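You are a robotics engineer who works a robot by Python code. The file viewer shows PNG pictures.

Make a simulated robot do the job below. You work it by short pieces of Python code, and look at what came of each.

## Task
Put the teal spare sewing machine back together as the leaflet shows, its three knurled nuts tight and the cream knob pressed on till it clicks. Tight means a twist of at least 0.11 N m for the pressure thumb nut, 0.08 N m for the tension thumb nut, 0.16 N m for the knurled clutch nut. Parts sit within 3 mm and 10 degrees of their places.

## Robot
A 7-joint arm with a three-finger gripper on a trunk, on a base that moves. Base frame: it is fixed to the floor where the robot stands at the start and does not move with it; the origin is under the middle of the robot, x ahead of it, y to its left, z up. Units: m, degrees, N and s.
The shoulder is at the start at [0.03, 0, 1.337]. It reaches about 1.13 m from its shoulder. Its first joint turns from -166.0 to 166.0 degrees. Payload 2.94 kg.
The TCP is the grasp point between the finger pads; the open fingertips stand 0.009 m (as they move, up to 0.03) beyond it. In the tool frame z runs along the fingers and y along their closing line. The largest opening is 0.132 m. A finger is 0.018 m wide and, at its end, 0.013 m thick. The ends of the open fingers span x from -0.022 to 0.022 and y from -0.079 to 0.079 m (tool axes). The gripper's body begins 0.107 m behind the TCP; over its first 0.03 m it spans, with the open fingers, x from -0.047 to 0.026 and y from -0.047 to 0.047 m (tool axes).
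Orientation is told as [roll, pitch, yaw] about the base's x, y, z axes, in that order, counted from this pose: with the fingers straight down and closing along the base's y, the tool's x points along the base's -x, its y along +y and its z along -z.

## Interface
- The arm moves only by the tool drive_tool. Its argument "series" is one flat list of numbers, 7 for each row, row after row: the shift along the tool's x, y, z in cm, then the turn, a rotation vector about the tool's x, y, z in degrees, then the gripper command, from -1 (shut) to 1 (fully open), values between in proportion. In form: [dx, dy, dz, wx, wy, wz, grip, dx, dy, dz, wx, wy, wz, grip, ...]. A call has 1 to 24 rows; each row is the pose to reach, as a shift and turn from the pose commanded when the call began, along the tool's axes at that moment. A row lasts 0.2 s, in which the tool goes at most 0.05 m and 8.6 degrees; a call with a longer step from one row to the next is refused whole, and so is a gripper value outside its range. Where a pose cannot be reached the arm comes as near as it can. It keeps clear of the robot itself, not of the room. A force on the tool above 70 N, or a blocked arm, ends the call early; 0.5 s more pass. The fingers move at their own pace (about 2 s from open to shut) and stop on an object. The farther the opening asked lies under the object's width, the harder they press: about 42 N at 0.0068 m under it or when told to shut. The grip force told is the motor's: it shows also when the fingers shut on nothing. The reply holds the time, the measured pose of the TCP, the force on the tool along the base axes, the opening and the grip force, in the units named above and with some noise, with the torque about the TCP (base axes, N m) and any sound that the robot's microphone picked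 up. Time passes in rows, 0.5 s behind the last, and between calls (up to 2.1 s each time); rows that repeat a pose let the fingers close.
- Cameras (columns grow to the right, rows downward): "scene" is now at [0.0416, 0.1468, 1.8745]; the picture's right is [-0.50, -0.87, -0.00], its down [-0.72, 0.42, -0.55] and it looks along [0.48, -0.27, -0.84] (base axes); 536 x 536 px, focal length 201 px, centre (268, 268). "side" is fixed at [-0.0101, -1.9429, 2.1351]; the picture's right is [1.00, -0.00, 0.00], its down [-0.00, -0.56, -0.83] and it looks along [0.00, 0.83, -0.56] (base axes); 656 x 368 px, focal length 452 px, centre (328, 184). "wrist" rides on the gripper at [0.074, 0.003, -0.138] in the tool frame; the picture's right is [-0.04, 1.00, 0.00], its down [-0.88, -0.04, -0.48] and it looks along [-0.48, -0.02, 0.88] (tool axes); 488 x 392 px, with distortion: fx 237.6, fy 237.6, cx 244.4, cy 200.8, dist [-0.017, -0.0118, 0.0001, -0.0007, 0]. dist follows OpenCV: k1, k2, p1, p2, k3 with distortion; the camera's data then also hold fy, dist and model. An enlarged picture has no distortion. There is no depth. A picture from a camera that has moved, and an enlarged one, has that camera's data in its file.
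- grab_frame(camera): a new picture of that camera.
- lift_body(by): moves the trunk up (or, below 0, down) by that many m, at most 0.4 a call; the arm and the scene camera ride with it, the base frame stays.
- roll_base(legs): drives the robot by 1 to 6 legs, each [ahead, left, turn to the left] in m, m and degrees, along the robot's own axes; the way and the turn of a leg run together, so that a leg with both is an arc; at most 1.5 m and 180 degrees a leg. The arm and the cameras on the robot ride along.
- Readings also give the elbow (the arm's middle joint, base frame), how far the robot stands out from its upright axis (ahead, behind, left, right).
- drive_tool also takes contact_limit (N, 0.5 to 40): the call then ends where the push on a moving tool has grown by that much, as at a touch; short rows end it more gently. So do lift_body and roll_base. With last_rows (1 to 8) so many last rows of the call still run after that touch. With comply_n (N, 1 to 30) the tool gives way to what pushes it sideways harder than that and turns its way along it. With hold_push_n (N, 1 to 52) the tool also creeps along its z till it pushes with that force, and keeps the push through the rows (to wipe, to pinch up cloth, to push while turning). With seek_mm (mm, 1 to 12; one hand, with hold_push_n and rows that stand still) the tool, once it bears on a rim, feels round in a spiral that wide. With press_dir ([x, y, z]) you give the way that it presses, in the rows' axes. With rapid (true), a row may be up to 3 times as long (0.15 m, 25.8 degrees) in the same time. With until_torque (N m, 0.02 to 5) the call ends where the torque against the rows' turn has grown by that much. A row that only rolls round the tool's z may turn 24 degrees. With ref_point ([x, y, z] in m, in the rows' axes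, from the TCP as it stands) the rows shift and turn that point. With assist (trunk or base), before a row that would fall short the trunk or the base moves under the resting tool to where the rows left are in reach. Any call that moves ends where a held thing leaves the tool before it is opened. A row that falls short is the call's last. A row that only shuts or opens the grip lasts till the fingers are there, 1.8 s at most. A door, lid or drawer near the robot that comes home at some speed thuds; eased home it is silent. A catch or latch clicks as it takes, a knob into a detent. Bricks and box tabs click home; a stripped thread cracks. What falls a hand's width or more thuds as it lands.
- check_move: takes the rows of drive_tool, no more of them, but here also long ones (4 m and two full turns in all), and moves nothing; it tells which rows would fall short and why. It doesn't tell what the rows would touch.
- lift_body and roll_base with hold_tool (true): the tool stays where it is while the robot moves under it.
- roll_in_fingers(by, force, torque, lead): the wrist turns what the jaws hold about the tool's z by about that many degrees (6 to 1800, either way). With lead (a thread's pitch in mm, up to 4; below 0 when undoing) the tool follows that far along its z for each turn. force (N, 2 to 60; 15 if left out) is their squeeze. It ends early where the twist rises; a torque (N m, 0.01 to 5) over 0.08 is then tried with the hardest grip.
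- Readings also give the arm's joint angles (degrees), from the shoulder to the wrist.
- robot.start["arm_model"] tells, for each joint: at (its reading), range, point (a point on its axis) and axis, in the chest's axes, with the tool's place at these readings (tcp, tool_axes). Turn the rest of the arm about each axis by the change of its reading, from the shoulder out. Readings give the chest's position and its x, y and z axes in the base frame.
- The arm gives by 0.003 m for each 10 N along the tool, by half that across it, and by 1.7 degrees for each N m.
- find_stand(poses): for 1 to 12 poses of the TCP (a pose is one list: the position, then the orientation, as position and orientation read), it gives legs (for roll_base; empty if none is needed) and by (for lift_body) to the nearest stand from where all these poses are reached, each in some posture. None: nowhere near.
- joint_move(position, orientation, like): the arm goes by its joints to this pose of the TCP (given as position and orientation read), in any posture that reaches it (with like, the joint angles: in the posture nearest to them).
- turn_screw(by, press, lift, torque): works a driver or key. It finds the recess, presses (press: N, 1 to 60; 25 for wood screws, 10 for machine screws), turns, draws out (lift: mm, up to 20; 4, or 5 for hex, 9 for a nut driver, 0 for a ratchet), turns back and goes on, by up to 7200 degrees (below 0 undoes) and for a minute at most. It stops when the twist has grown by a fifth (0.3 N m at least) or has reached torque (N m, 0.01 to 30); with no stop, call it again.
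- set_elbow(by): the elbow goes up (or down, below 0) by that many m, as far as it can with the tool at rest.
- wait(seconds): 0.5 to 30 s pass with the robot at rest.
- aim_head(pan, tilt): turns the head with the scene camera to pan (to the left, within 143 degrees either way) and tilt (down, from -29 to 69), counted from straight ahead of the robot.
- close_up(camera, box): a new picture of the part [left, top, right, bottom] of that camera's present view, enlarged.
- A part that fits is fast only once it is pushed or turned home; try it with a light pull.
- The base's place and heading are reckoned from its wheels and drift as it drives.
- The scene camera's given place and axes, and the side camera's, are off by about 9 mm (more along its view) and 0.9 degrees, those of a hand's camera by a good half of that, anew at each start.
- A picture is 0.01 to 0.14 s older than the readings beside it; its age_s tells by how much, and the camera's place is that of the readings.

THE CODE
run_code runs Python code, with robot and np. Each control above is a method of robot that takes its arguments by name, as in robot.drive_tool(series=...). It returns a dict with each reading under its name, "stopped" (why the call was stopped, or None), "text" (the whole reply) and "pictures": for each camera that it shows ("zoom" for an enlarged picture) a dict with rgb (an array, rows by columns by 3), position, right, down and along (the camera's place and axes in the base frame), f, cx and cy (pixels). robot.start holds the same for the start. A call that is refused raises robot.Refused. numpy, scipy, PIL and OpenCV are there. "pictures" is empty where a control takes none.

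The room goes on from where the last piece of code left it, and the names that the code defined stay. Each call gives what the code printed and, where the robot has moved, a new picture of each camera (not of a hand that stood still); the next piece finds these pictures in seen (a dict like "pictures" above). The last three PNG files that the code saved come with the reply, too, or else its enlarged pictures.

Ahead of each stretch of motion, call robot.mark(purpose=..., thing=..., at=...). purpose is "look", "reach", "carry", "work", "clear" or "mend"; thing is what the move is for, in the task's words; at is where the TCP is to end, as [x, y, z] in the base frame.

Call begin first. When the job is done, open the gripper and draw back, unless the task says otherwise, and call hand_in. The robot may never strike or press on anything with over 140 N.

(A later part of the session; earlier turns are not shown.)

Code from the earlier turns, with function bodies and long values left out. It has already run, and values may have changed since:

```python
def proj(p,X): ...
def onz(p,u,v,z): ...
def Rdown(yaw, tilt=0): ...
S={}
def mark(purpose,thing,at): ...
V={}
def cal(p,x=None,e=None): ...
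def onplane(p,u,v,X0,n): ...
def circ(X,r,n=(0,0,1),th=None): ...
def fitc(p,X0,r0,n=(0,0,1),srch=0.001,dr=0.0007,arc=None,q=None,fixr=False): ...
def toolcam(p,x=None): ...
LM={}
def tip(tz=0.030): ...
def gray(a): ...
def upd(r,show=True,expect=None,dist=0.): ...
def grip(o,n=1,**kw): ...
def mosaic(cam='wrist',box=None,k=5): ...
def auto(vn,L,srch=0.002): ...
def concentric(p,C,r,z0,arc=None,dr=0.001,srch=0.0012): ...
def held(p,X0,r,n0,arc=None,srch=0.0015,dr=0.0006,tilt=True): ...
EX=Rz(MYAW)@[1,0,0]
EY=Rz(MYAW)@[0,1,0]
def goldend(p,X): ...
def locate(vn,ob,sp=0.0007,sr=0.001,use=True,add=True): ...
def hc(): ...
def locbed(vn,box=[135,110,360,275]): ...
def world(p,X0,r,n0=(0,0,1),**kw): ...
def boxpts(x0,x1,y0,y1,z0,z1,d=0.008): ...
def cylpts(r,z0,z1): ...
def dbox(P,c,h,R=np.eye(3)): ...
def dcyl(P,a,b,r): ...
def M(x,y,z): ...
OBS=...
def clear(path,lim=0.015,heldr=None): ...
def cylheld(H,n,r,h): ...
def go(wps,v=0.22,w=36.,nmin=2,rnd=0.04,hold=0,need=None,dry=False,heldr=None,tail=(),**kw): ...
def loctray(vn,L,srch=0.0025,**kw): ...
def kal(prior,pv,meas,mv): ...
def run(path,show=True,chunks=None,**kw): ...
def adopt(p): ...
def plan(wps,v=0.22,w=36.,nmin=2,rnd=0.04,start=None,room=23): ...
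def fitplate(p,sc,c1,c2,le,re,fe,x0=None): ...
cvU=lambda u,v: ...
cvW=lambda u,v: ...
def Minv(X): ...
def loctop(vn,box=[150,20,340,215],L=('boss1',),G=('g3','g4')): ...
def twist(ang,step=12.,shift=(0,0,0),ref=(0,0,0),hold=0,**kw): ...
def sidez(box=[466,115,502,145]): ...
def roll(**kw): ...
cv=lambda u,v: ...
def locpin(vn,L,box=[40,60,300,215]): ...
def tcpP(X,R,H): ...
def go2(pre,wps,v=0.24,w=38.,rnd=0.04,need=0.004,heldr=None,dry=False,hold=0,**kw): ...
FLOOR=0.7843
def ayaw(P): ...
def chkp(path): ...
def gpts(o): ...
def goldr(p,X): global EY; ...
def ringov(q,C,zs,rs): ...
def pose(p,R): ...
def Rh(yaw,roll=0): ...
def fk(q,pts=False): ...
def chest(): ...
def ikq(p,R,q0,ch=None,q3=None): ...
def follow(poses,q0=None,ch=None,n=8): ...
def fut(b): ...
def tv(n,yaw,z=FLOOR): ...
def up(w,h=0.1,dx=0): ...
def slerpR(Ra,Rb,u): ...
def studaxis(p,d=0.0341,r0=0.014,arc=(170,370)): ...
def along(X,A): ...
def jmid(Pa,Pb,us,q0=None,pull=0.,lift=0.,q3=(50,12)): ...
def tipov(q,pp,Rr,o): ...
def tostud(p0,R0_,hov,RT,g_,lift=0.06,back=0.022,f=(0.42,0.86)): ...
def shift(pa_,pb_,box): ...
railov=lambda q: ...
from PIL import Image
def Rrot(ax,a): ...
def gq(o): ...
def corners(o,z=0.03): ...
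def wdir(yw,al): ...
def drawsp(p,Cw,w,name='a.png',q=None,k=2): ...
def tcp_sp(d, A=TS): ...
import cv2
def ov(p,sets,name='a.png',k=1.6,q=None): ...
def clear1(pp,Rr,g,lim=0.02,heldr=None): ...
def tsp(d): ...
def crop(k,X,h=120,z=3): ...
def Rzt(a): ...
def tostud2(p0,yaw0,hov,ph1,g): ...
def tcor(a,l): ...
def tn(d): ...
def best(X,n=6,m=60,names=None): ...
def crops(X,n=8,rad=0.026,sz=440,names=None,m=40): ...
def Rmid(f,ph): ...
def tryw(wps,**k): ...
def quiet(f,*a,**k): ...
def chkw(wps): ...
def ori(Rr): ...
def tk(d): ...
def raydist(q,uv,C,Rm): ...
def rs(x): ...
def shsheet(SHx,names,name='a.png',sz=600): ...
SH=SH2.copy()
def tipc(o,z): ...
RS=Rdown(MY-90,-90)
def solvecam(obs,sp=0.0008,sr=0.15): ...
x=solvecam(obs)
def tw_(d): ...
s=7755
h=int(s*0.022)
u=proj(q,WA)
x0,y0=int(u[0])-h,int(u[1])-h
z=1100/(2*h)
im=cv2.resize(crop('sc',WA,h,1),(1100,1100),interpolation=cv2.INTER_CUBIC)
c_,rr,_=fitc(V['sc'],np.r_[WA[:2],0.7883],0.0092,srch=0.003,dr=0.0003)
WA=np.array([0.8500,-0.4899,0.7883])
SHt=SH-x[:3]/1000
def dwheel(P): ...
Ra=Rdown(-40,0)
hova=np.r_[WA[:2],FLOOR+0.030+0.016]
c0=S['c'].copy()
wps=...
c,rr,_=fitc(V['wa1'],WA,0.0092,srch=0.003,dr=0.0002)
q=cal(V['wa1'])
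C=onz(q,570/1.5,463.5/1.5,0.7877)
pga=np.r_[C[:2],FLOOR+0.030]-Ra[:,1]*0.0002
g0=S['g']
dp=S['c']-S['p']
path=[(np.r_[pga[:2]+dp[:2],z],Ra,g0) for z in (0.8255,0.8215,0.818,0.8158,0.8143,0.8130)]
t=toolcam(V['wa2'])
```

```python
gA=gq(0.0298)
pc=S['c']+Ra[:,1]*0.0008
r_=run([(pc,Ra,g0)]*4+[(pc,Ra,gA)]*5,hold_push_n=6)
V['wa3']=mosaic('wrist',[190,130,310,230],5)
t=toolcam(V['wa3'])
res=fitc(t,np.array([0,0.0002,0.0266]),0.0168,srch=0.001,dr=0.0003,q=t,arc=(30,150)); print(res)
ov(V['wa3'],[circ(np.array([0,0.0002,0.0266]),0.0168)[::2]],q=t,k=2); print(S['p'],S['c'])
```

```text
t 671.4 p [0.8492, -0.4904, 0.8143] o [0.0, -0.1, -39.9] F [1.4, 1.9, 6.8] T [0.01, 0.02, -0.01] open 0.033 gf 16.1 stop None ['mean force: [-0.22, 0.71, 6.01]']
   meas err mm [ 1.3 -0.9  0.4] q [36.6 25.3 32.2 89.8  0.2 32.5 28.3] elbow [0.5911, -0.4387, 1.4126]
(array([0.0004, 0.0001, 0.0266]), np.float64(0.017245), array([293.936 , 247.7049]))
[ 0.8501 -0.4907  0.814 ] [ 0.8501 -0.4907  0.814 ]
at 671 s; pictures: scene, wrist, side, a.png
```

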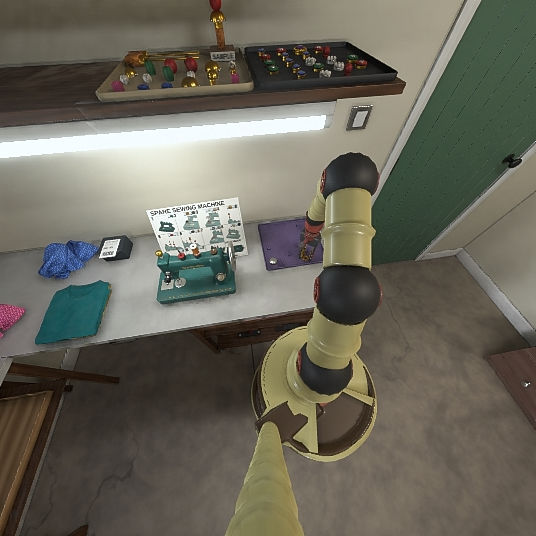

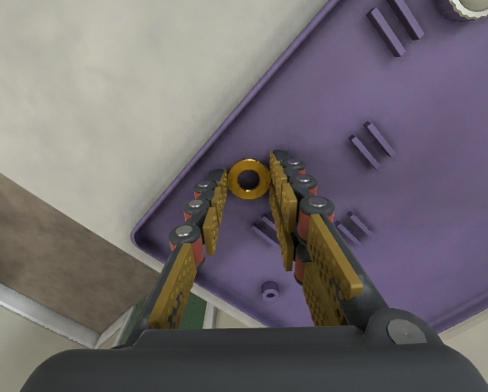

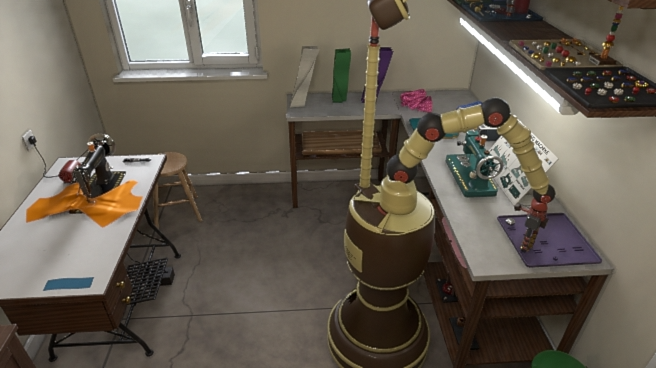

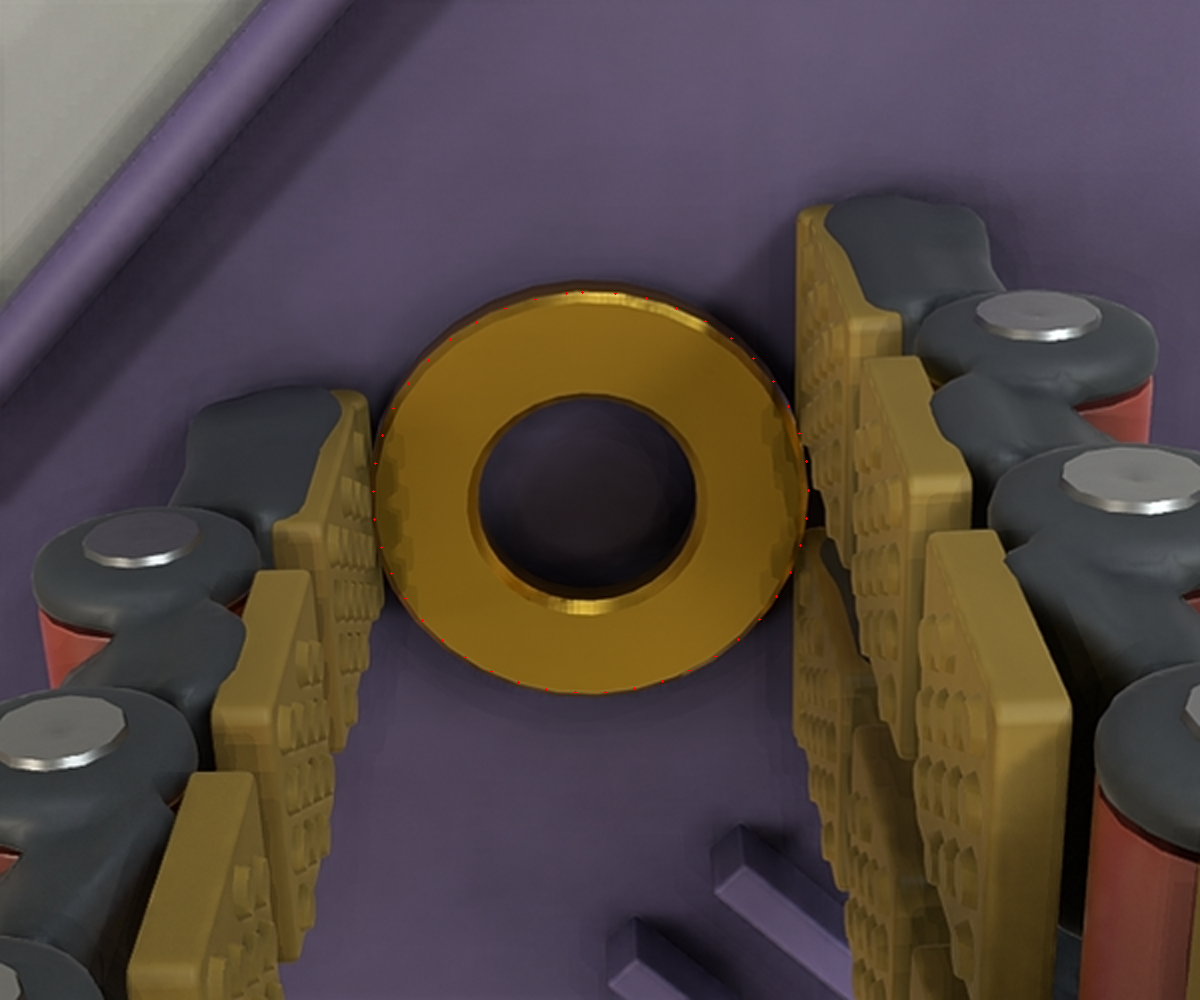

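```python
g_=S['g']; S['c']=S['c']-np.array([0,0,0.002])
Hs_=np.array([0.0,0.0002,0.030])
hov=SHt-EY*0.014-RS@Hs_
mark('carry','brass washer',hov)
r_=go([(S['c']+np.array([-0.002,0.004,0.022]),Ra,g_)],v=0.05)
V['wa4']=mosaic('wrist',[190,130,310,230],5)
def wash(k):
    t=toolcam(V[k]); a=fitc(t,np.array([0,0.0002,0.026]),0.00925,srch=0.001,dr=0.0001,q=t); b=fitc(t,np.array([0,0.0002,0.0266]),0.0168,srch=0.001,dr=0.0001,q=t)
    return np.round(np.r_[a[0][:2],a[1],b[0][:2],b[1]]*1000,2)
print(wash('wa3'),wash('wa4'))
Image.fromarray(np.hstack([V['wa3']['rgb'],V['wa4']['rgb']])).resize((1800,750),Image.LANCZOS).save('a.png')
```

```text
t 672.6 p [0.848, -0.4861, 0.833] o [-0.1, 0.1, -39.8] F [-0.3, 1.1, -0.1] T [0.01, -0.02, -0.01] open 0.033 gf 15.4 stop None []
   meas err mm [-1.1  0.1 -0.8] q [36.3 23.1 31.6 91.   0.2 34.  28.7] elbow [0.5807, -0.4356, 1.4218]
[-0.14 -0.06  9.27 -0.03 -0.01 16.9 ] [-0.3  -0.42  8.95 -0.08 -0.06 16.9 ]
at 673 s; pictures: scene, wrist, side, a.png
```

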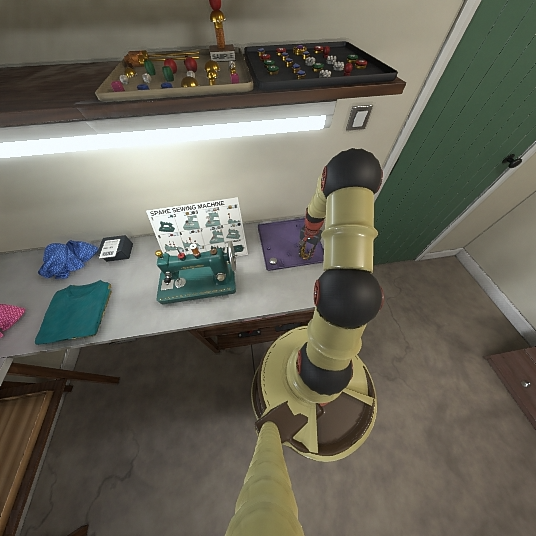

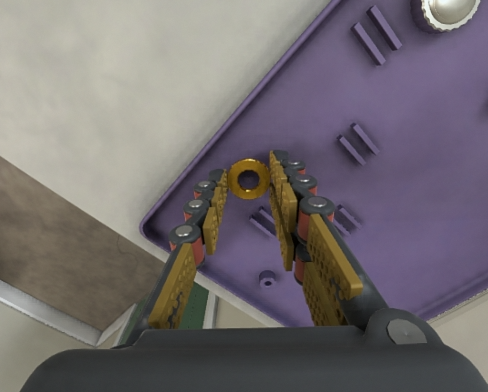

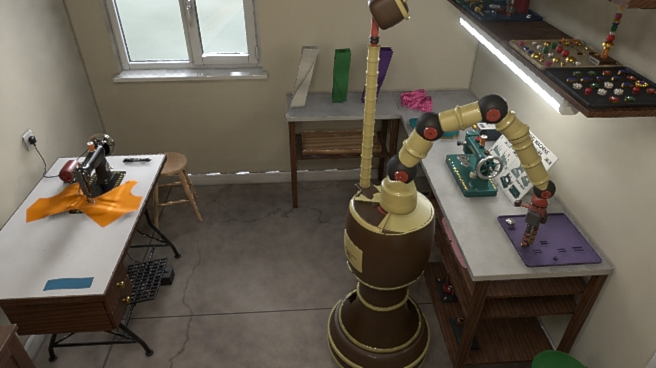

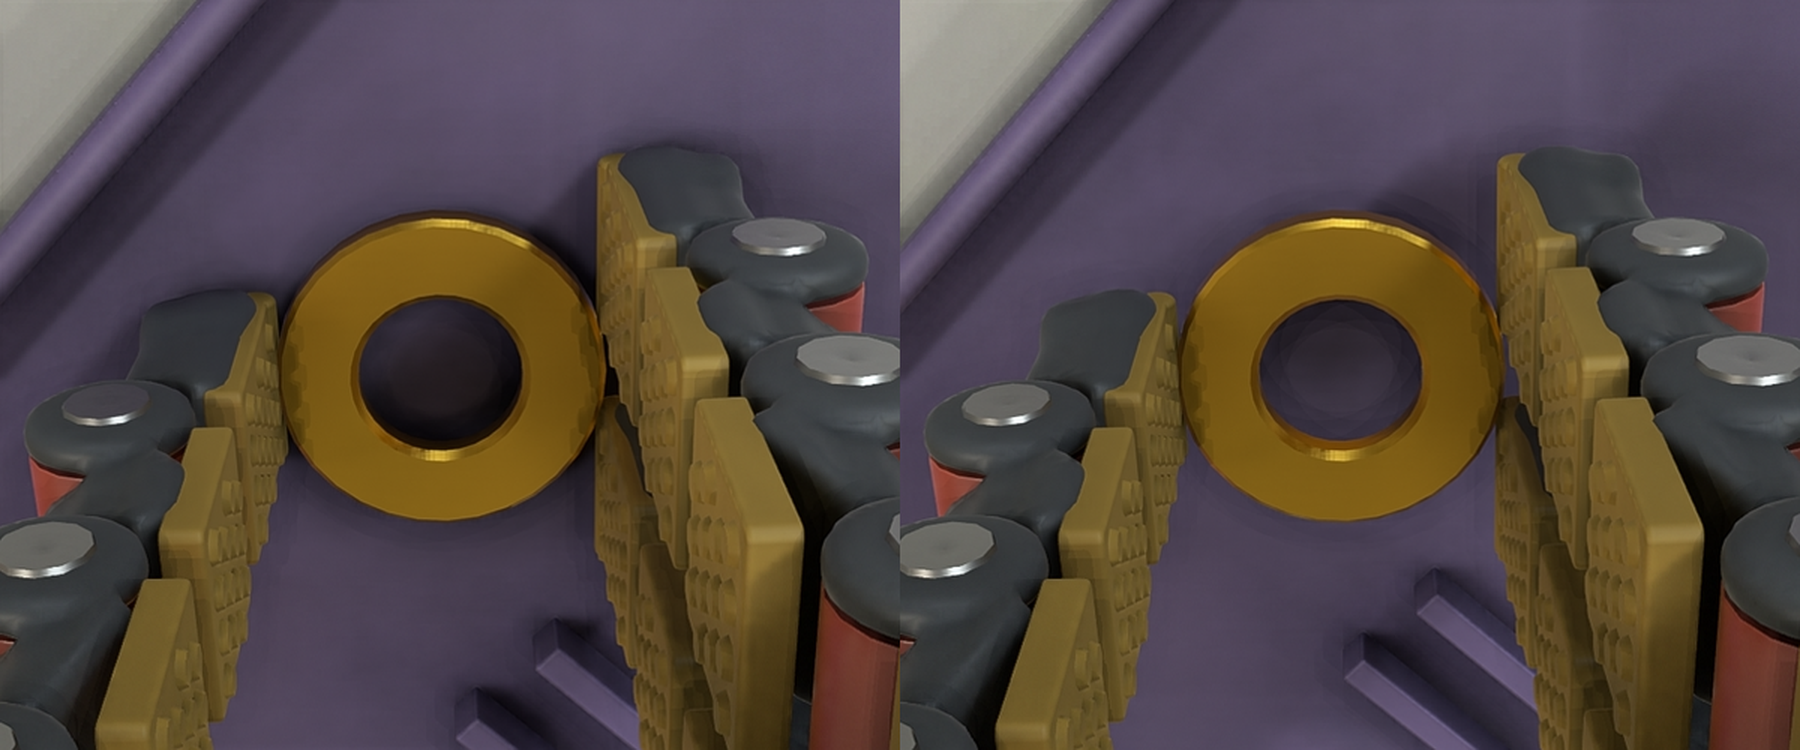

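```python
Hs_=np.array([-0.0001,0.0,0.030])
hov=SHt-EY*0.008-RS@Hs_
wps=[(np.array([0.835,-0.44,0.885]),slerpR(Ra,RS,0.2),g_),(np.array([0.785,-0.27,0.962]),slerpR(Ra,RS,0.9),g_),(hov-EY*0.03,RS,g_),(hov,RS,g_)]
path=go(wps,v=0.2,w=34,dry=True,need=0.004)
if chkp(path):
    mark('carry','brass washer',hov)
    r_=go(wps,v=0.2,w=34,need=0.004)
V['wa5']=mosaic('wrist',[180,100,320,230],5)
print(wash('wa5'))
ov(V['wa5'],[circ(SHt,0.003,EY)[::4],circ(SHt+EY*0.0143,0.008,EY)[::3],circ(SHt+EY*0.0185,0.016,EY)[::2]],k=1.7)
```

```text
clearance {'shaft': (0.0142, 21), 'rimF': (0.0134, 0)} rows 22
every row is in reach
clearance {'shaft': (0.0142, 21), 'rimF': (0.0134, 0)} rows 22
t 677.3 p [0.7658, -0.1892, 0.9689] o [3.8, 89.9, -82.5] F [0.1, 0.3, -0.7] T [-0.02, 0.0, 0.03] open 0.033 gf 15.8 stop None []
   meas err mm [-0.9  0.4 -1.2] q [34.3 32.5 35.  96.9 77.5 93.4 14.9] elbow [0.6295, -0.4338, 1.3578]
[-0.54 -0.08  8.97 -0.18 -0.06 16.95]
at 677 s; pictures: scene, wrist, side, a.png
```

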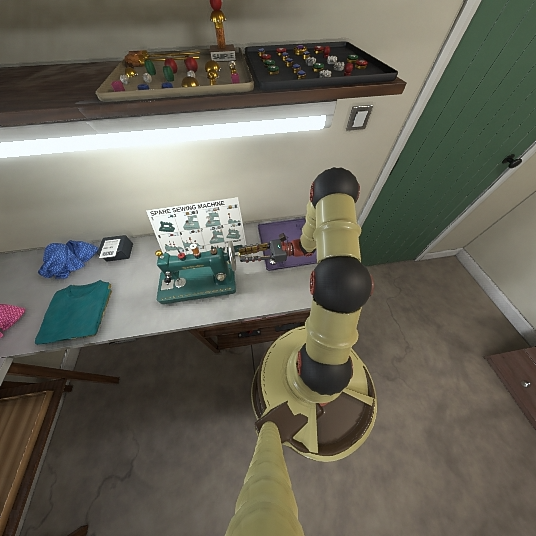

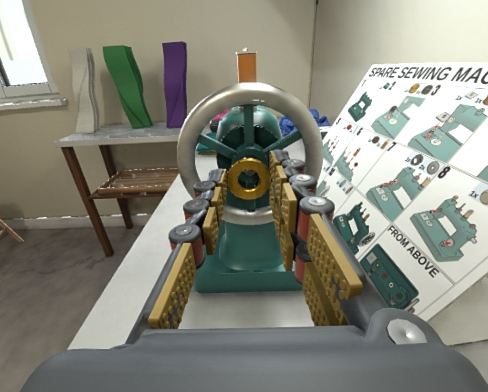

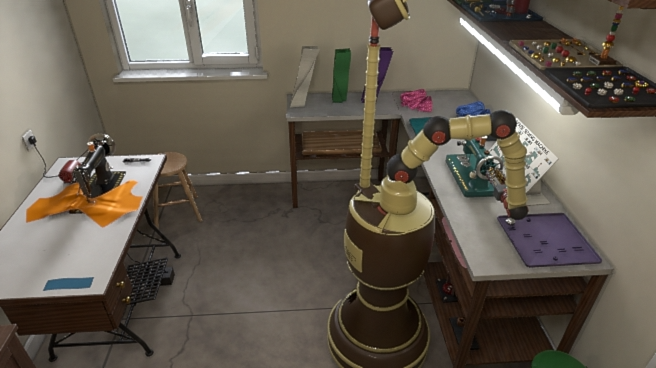

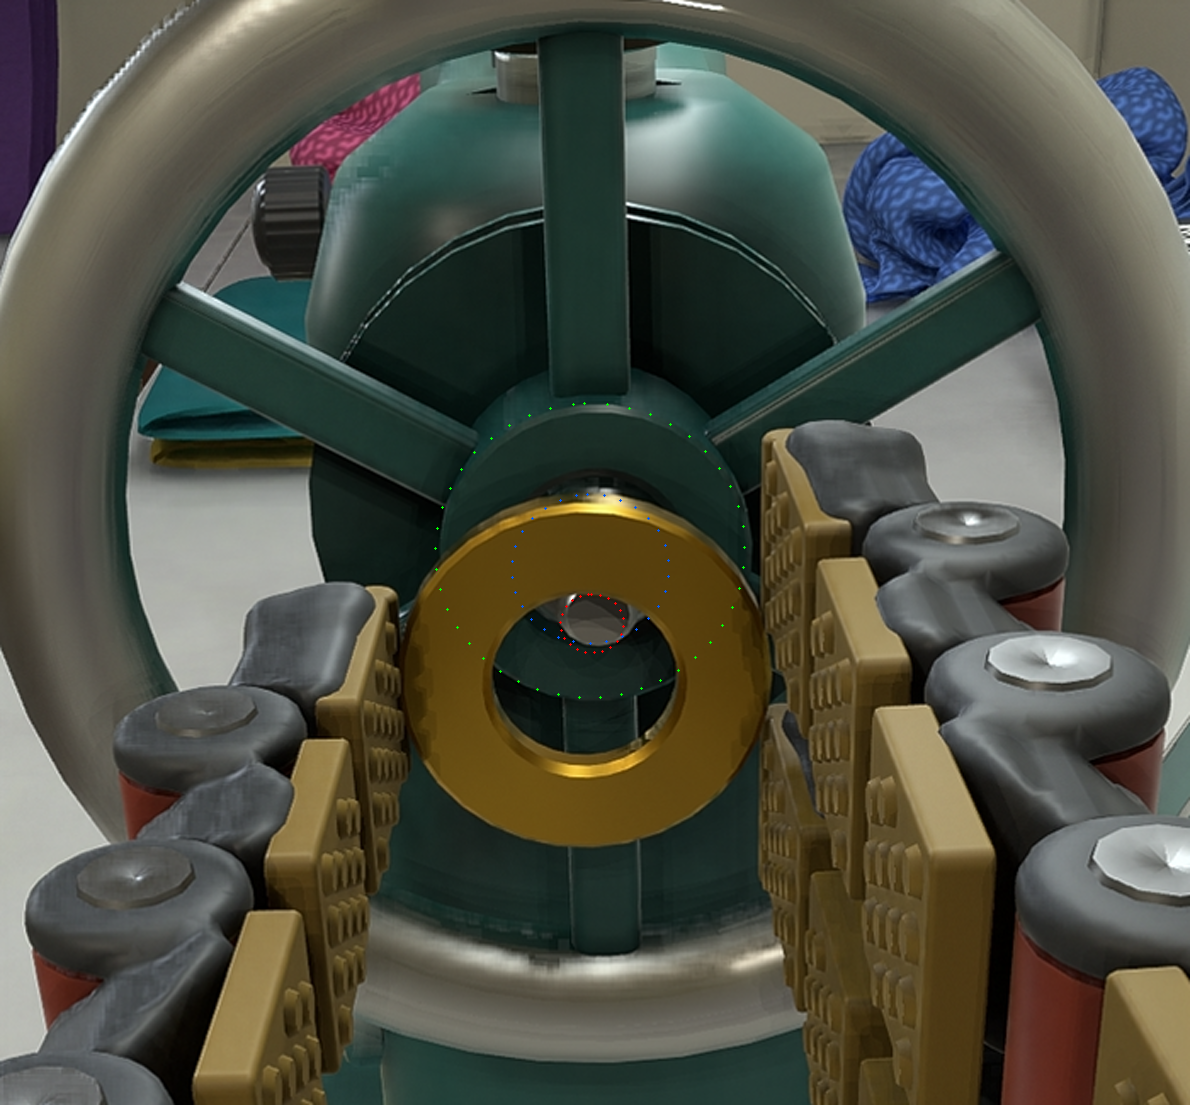

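```python
A=SHt+EX*0.00045+np.array([0,0,0.0005])
X=S['p']+S['R']@Hs_-A; print(np.round([X@EY*1000,X@EX*1000,X[2]*1000],2))
dp=S['c']-S['p']
def ts_(d): return A+EY*d-RS@Hs_+dp
mark('carry','brass washer',ts_(0.0185))
r_=run([(ts_(d),RS,g_) for d in (-0.004,0.0,0.004,0.008,0.011,0.013,0.015,0.017,0.019,0.0205)],contact_limit=4)
X=S['p']+S['R']@Hs_-A; print(np.round([X@EY*1000,X@EX*1000,X[2]*1000],2))
V['wa6']=mosaic('wrist',[190,130,310,230],5)
print(wash('wa6'))
Image.fromarray(V['wa6']['rgb']).resize((1200,1000),Image.LANCZOS).save('a.png')
```

```text
[-7.54 -1.28 -1.71]
t 679.9 p [0.766, -0.1652, 0.9681] o [80.5, 90.0, -6.0] F [-1.0, -0.2, 2.1] T [0.05, 0.04, -0.02] open 0.033 gf 15.5 stop stopped in row 10: the force on the tool changed by as much as was asked; the commanded pose now lies on the row's line, as far along as the tool got ["stopped in row 10: the force on the tool changed by as much as was asked; the commanded pose now lies on the row's line, as far along as the tool got"]
   meas err mm [ 0.3 -4.2 -1.5] q [31.6 32.1 35.2 97.3 80.1 92.7 14.9] elbow [0.6301, -0.4146, 1.3612]
[16.23  0.27 -1.32]
[-0.2  -0.45  8.9  -0.13 -0.05 16.95]
at 680 s; pictures: scene, wrist, side, a.png
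```

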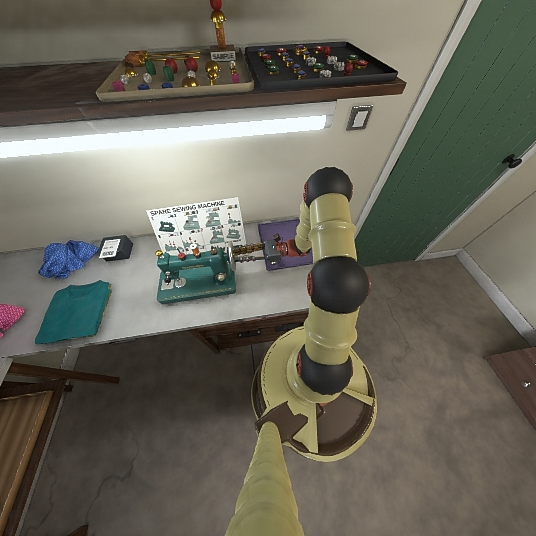

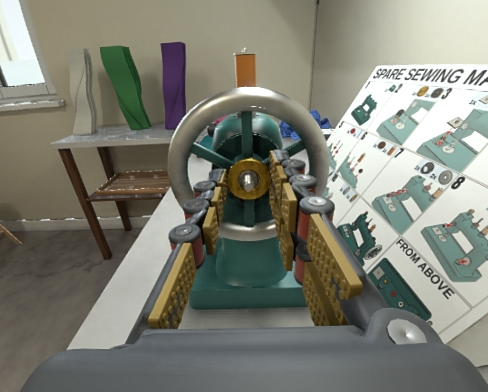

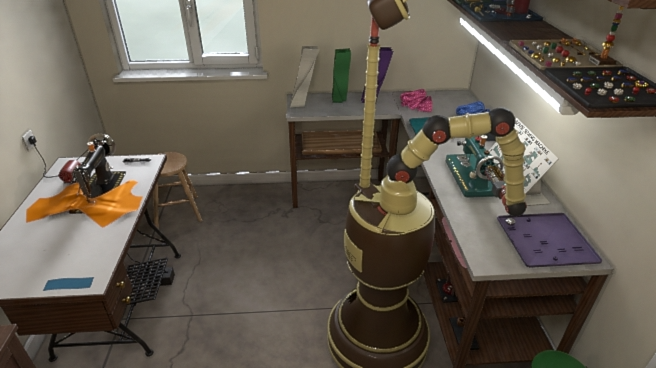

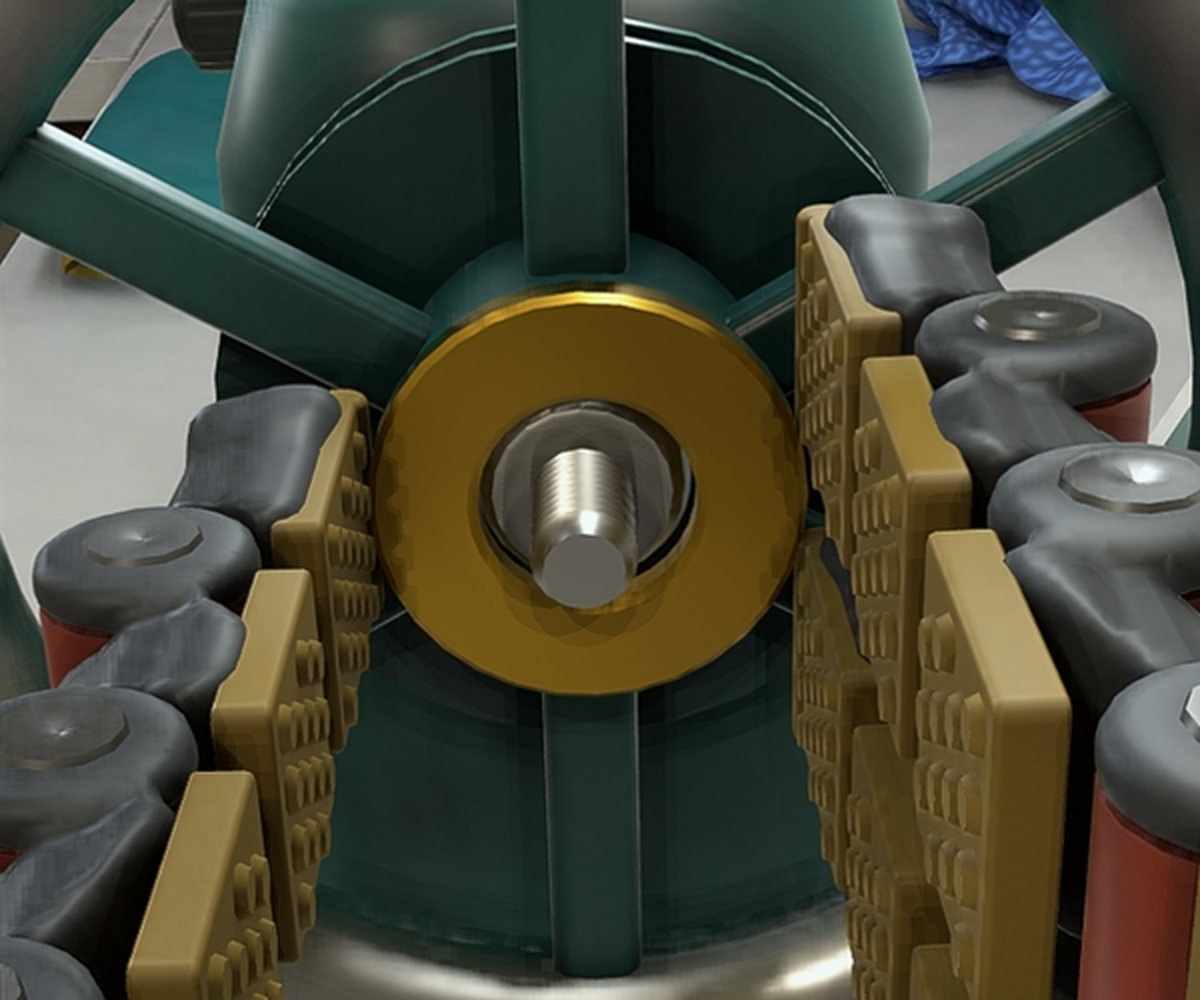

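```python
c0=S['c']+np.array([0,0,0.0009])-EX*0.0003
r_=run([(c0+EY*d,RS,g_) for d in (0.0003,0.0013,0.0023,0.0033,0.0043)],contact_limit=5)
X=S['p']+S['R']@Hs_-A; print(np.round([X@EY*1000,X@EX*1000,X[2]*1000],2))
V['wa7']=mosaic('wrist',[190,130,310,230],5)
print(wash('wa7'))
Image.fromarray(V['wa7']['rgb']).resize((1200,1000),Image.LANCZOS).save('a.png')
```

```text
t 681.2 p [0.7656, -0.1651, 0.9685] o [-74.9, 89.9, -160.8] F [0.4, -2.6, -0.6] T [-0.02, -0.01, -0.05] open 0.033 gf 15.5 stop stopped in row 4: the force on the tool changed by as much as was asked; the commanded pose now lies on the row's line, as far along as the tool got ["stopped in row 4: the force on the tool changed by as much as was asked; the commanded pose now lies on the row's line, as far along as the tool got"]
   meas err mm [ 0.3 -3.7 -0.7] q [31.5 32.1 35.1 97.3 79.8 92.8 15.1] elbow [0.6311, -0.4143, 1.3598]
[16.85 -0.17 -1.14]
[-0.25 -0.4   8.93 -0.15 -0.05 16.95]
at 681 s; pictures: scene, wrist, side, a.png
```

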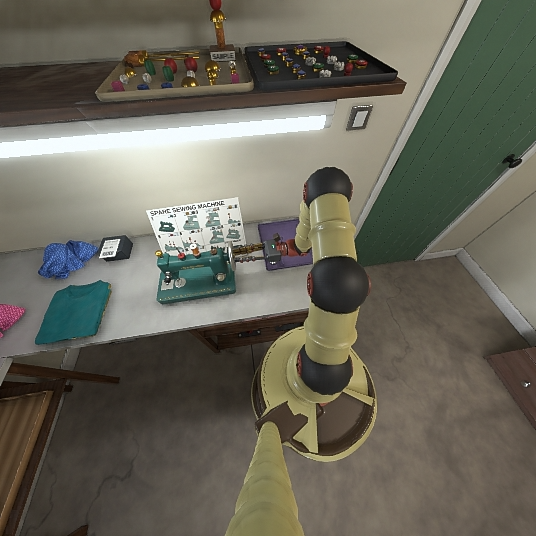

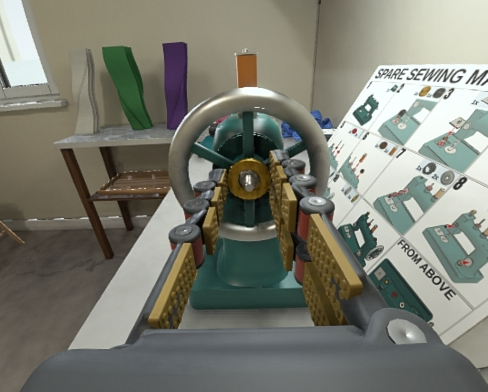

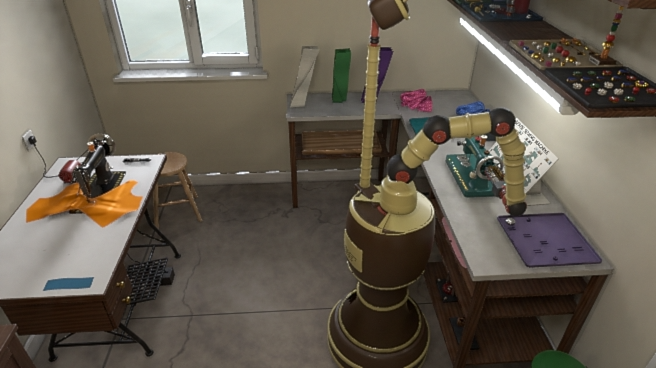

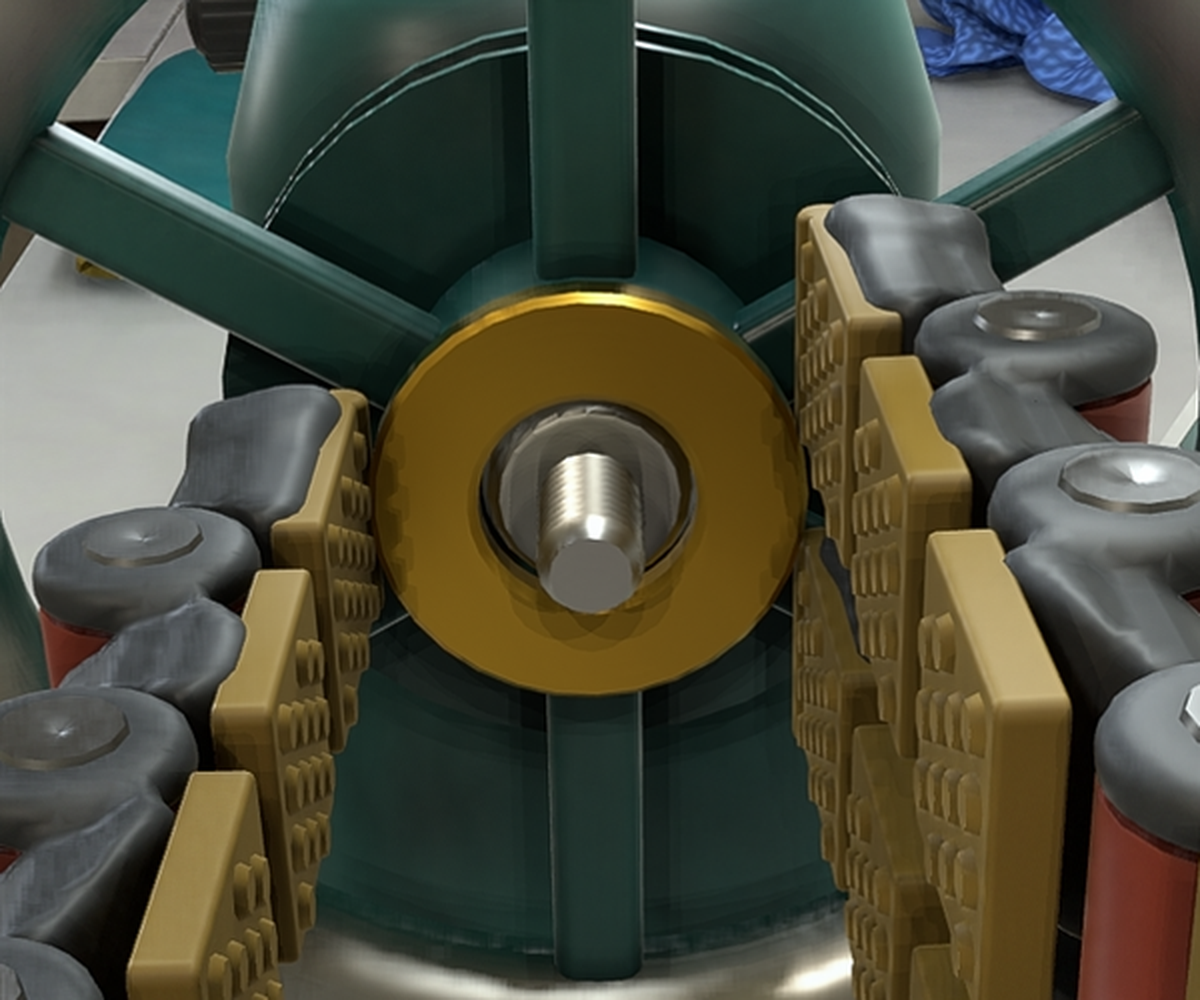

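```python
mark('clear','brass washer',S['c']-EY*0.04)
r_=grip(gq(0.046),1)
V['wa8']=mosaic('wrist',[190,130,310,230],5)
print(wash('wa8'))
Image.fromarray(V['wa8']['rgb']).resize((1200,1000),Image.LANCZOS).save('a.png')
CN=LM['cnut']; print(CN)
Image.fromarray(crops(CN-[0,0,0.004],rad=0.028,m=60)).save('b.png')
```

```text
t 682.2 p [0.765, -0.1648, 0.9697] o [-99.2, 89.9, 174.9] F [0.5, -0.1, 0.4] T [-0.03, 0.01, 0.0] open 0.0466 gf 0.1 stop None ['mean force: [0.19, -1.13, -0.3]']
[-1.   -0.18  8.9  -1.26  0.58 17.08]
[ 0.843  -0.3152  0.7979]
[(9066, 'e'), (7498, 'spi'), (7225, 'sph'), (7020, 'spg'), (6570, 'Y'), (5671, 'Q'), (5524, 'X1'), (4938, 'dA2')]
at 682 s; pictures: scene, wrist, side, a.png, b.png
```

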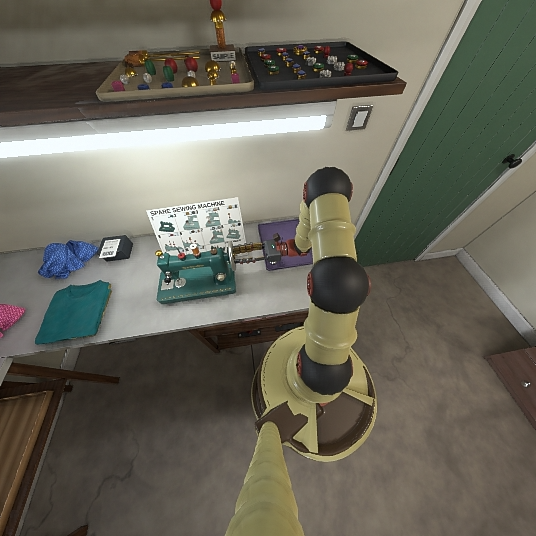

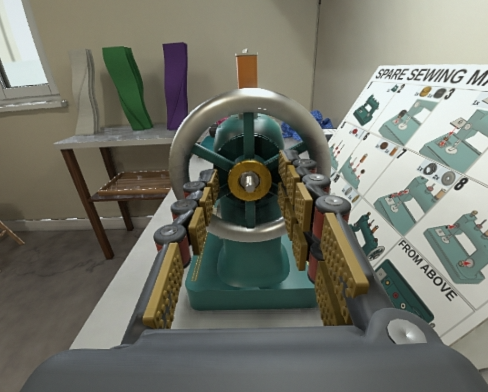

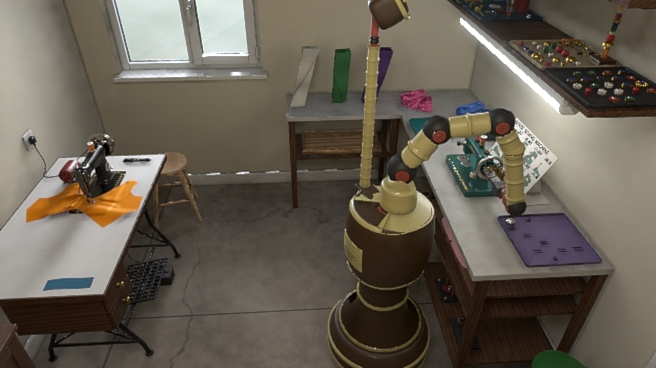

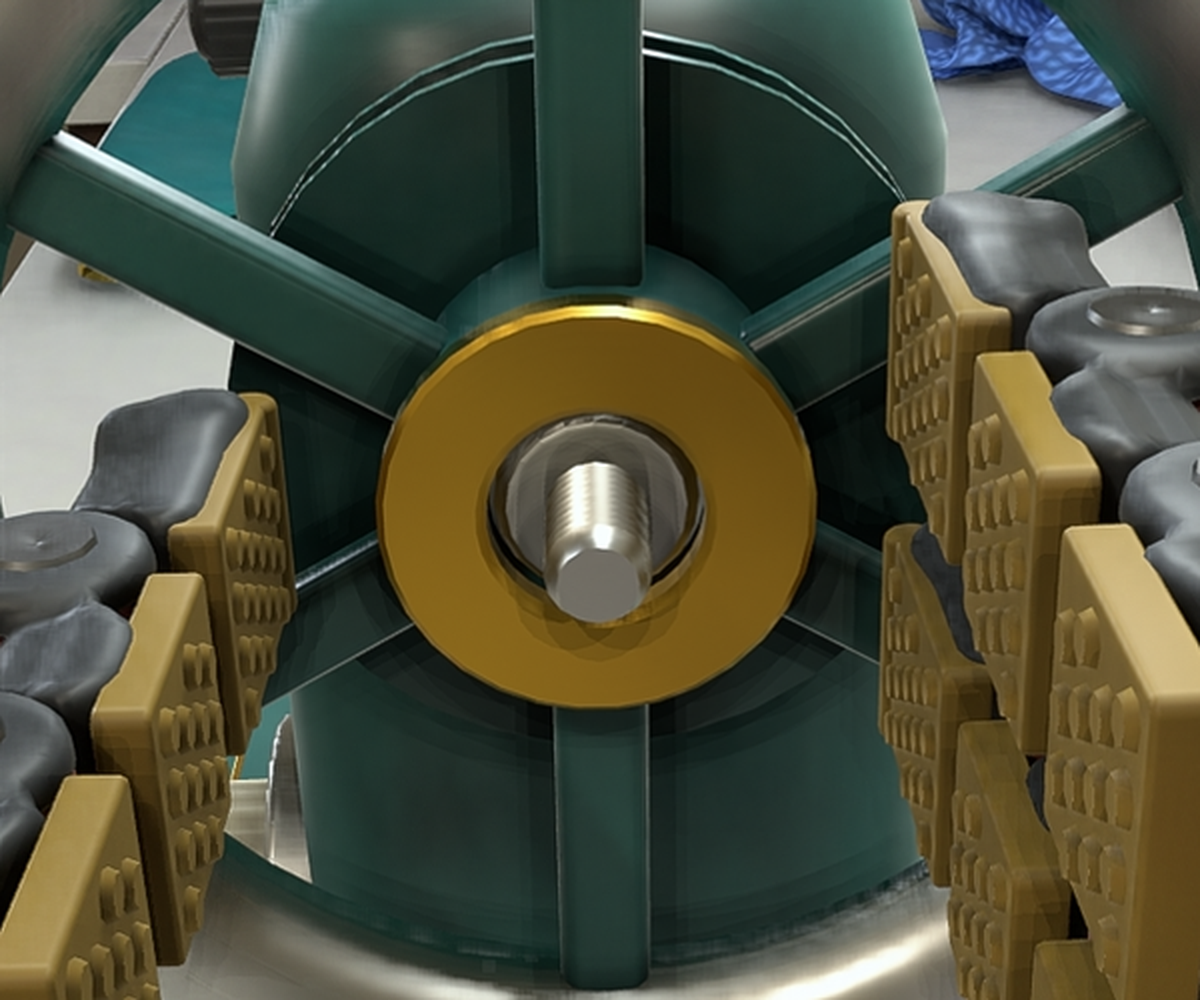

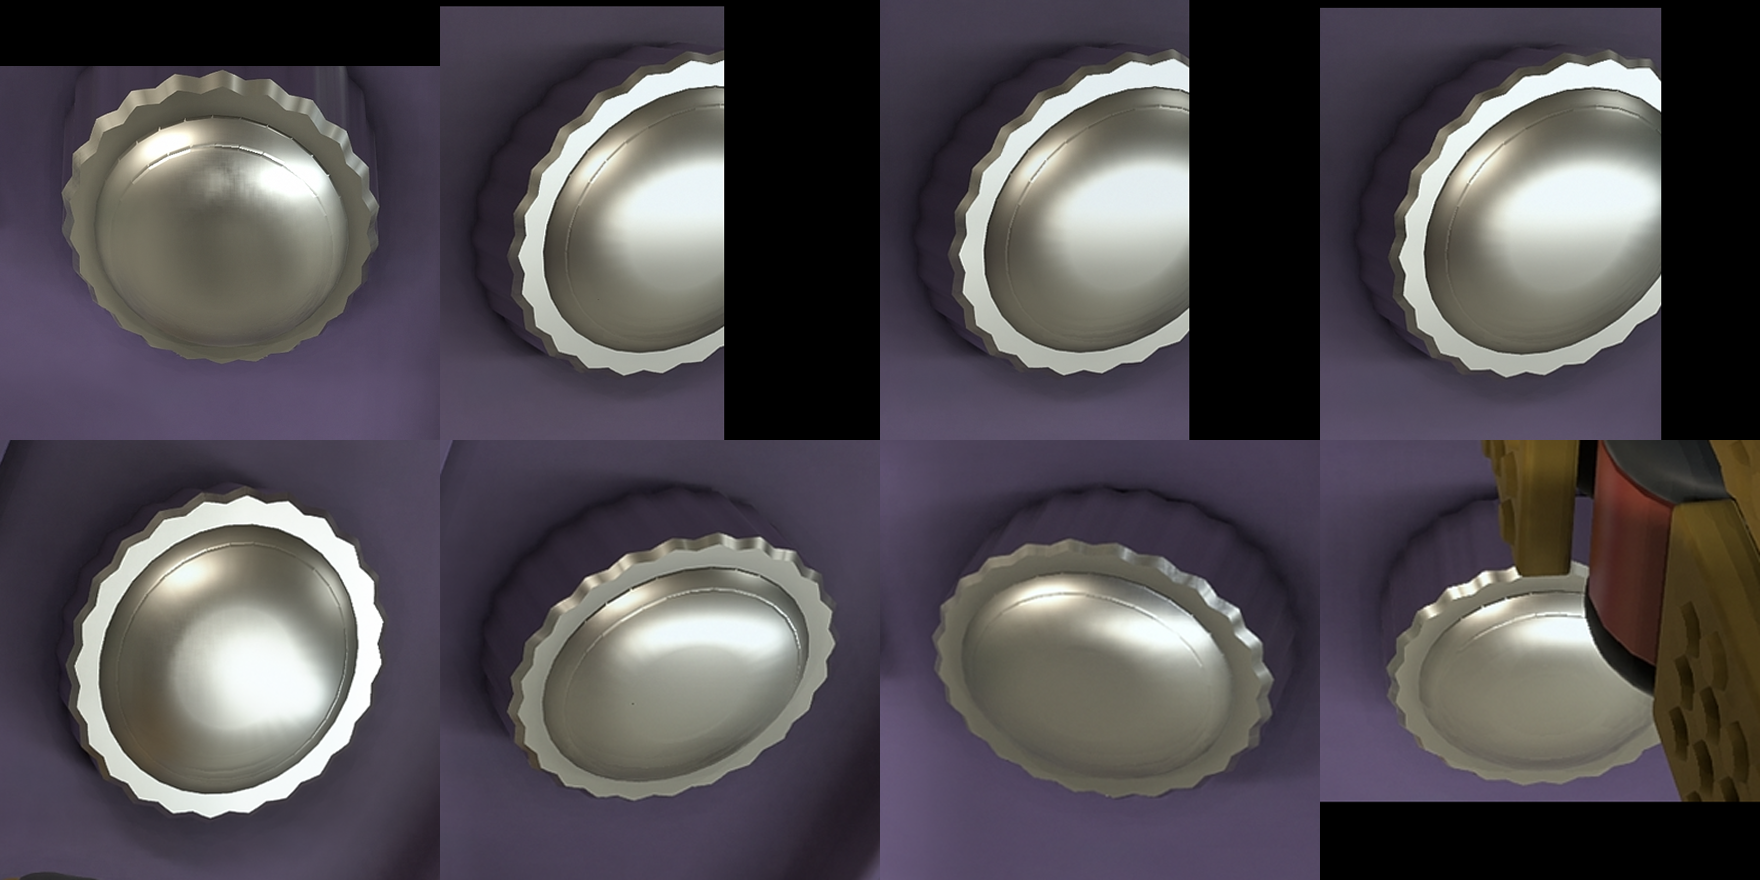

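```python
OBS['mwasher']=lambda P: dcyl(P,SH+EY*0.0135,SH+EY*0.018,0.0168)
def orth(k,z,C,h=0.075,n=750):
    q=cal(V[k]); xs=np.linspace(h,-h,n); X,Y=np.meshgrid(C[0]+xs,C[1]+xs,indexing='ij')
    P=np.stack([X,Y,np.full_like(X,z)],-1).reshape(-1,3); d=P-q['position']
    u=q['f']*(d@q['right'])/(d@q['along'])+q['cx']; v=q['f']*(d@q['down'])/(d@q['along'])+q['cy']
    return cv2.remap(V[k]['rgb'],u.reshape(n,n).astype(np.float32),v.reshape(n,n).astype(np.float32),cv2.INTER_LINEAR),lambda p_:(int((C[1]+h-p_[1])/(2*h)*n),int((C[0]+h-p_[0])/(2*h)*n))
ims=[]
for k,yaw in (('A',-50),('Y',-5)):
    im,px=orth(k,0.790,CN); Rr=Rdown(yaw,0)
    cs=corners(0.050)@Rr.T+CN
    for i in range(3):
        cv2.polylines(im,[np.array([px(cs[4*i+j]) for j in (0,1,3,2)])],True,(0,255,0),1)
    ims.append(im)
Image.fromarray(np.hstack(ims)).save('a.png')
o_=OBS.pop('cnut')
for yaw in (-86,-65,-50,-30,-5,20,45):
    print(yaw,end=' '); clear1(np.r_[CN[:2],FLOOR+0.033],Rdown(yaw,0),0.050)
OBS['cnut']=o_
```

```text
-86 clearance {'bench': (0.0089, 0), 'tray': (0.0036, 0), 'rimF': (0.0058, 0)} rows 1
-65 clearance {'bench': (0.0089, 0), 'tray': (0.0036, 0), 'rimF': (0.0051, 0)} rows 1
-50 clearance {'bench': (0.0089, 0), 'tray': (0.0036, 0), 'rimF': (0.0078, 0)} rows 1
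-30 clearance {'bench': (0.0089, 0), 'tray': (0.0036, 0), 'rimF': (0.0151, 0)} rows 1
-5 clearance {'bench': (0.0089, 0), 'tray': (0.0036, 0)} rows 1
20 clearance {'bench': (0.0089, 0), 'tray': (0.0036, 0), 'rimF': (0.0121, 0)} rows 1
45 clearance {'bench': (0.0089, 0), 'tray': (0.0036, 0), 'rimF': (0.0022, 0)} rows 1
at 682 s; pictures: a.png
```

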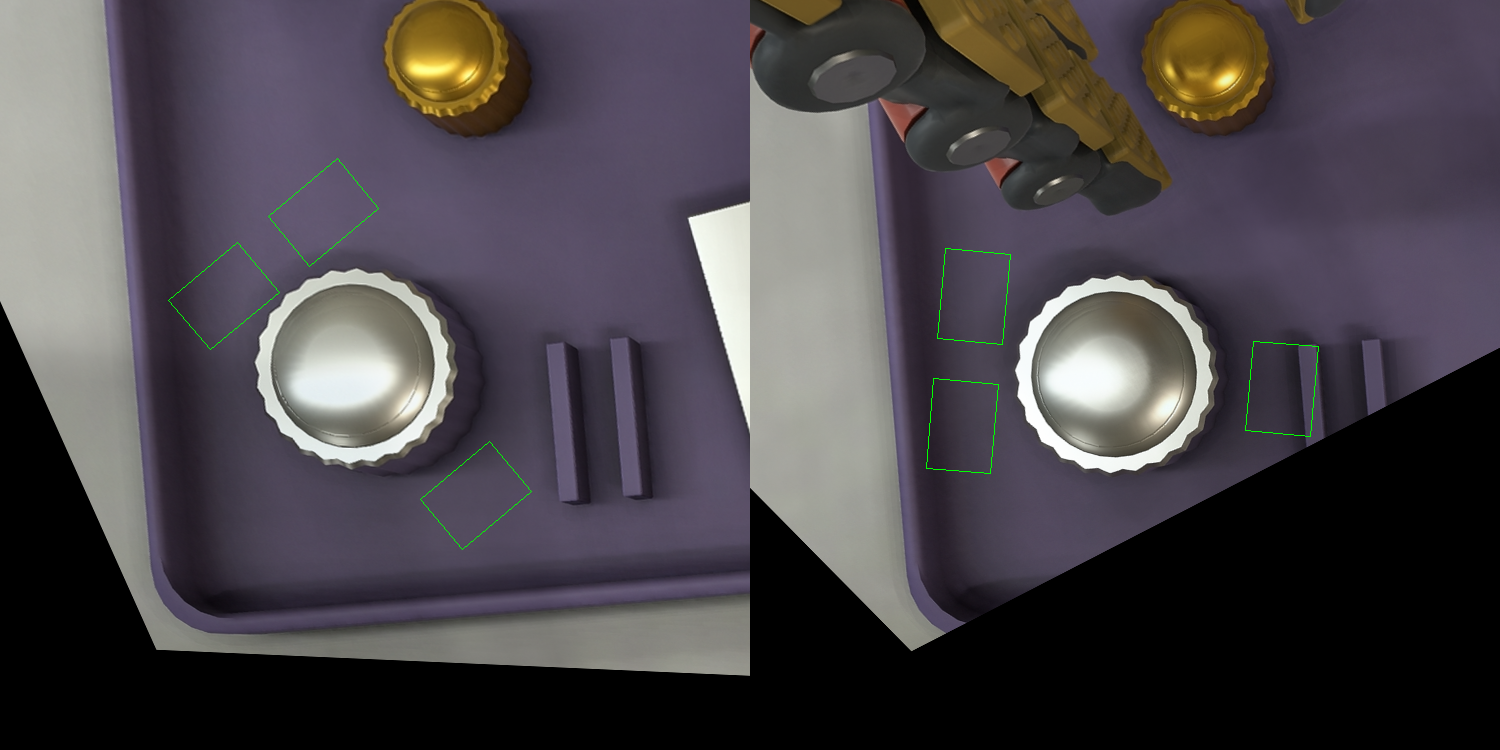

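```python
t=toolcam(V['wa8'])
ax=onplane(t,598/2,584/2,np.array([0,0,0.012]),np.array([0,0,1.])); print('tip in tool',ax)
AX=S['p']+S['R']@ax; print(AX,AX-A)
Rc=Rdown(-60,0)
hovc=np.r_[CN[:2],FLOOR+0.033+0.026]
S['c']=S['p'].copy(); c0=S['c'].copy(); g0=S['g']
wps=[(c0-EY*0.06,RS,g0),(np.array([0.80,-0.29,0.945]),slerpR(RS,Rc,0.35),0.051),(hovc+np.array([-0.004,0.0,0.03]),slerpR(RS,Rc,0.97),0.051),(hovc,Rc,0.051)]
path=go(wps,v=0.22,w=36,dry=True,need=0.002,rnd=0.025)
print([np.round(RS.T@(w[0]-c0)*1000) for w in path[:5]])
if chkp(path):
    mark('reach','knurled clutch nut',hovc)
    r_=go(wps,v=0.22,w=36,need=0.002,rnd=0.025)
V['c1']=mosaic('wrist',[170,100,330,240],5)
c,rr,_=fitc(V['c1'],CN,0.0163,srch=0.003,dr=0.0008); print(c-CN,rr)
ov(V['c1'],[circ(c,rr)[::3]],k=1.5)
```

```text
tip in tool [-0.0001  0.0007  0.012 ]
[ 0.7651 -0.1529  0.9692] [ 0.0003 -0.0007 -0.0003]
clearance {'shaft': (0.0146, 0), 'mwheel': (0.0085, 0), 'mwasher': (0.0058, 0), 'cnut': (0.0139, 20)} rows 21
[array([-0.,  0., -7.]), array([ -0.,  -0., -28.]), array([ -1.,   1., -57.]), array([ -6.,   6., -75.]), array([-11.,  12., -90.])]
every row is in reach
clearance {'shaft': (0.0146, 0), 'mwheel': (0.0085, 0), 'mwasher': (0.0058, 0), 'cnut': (0.0139, 20)} rows 21
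t 687.3 p [0.8449, -0.3147, 0.8439] o [0.1, 0.1, -60.0] F [0.4, 0.1, -0.3] T [0.03, -0.03, 0.0] open 0.0511 gf 0.1 stop None []
   meas err mm [ 2.  -0.3  0.2] q [18.8 22.9 28.2 95.2  0.3 33.4 66.1] elbow [0.5784, -0.3473, 1.4363]
[-0.0011 -0.0005  0.    ] 0.015512999999999999
at 687 s; pictures: scene, wrist, side, a.png
```

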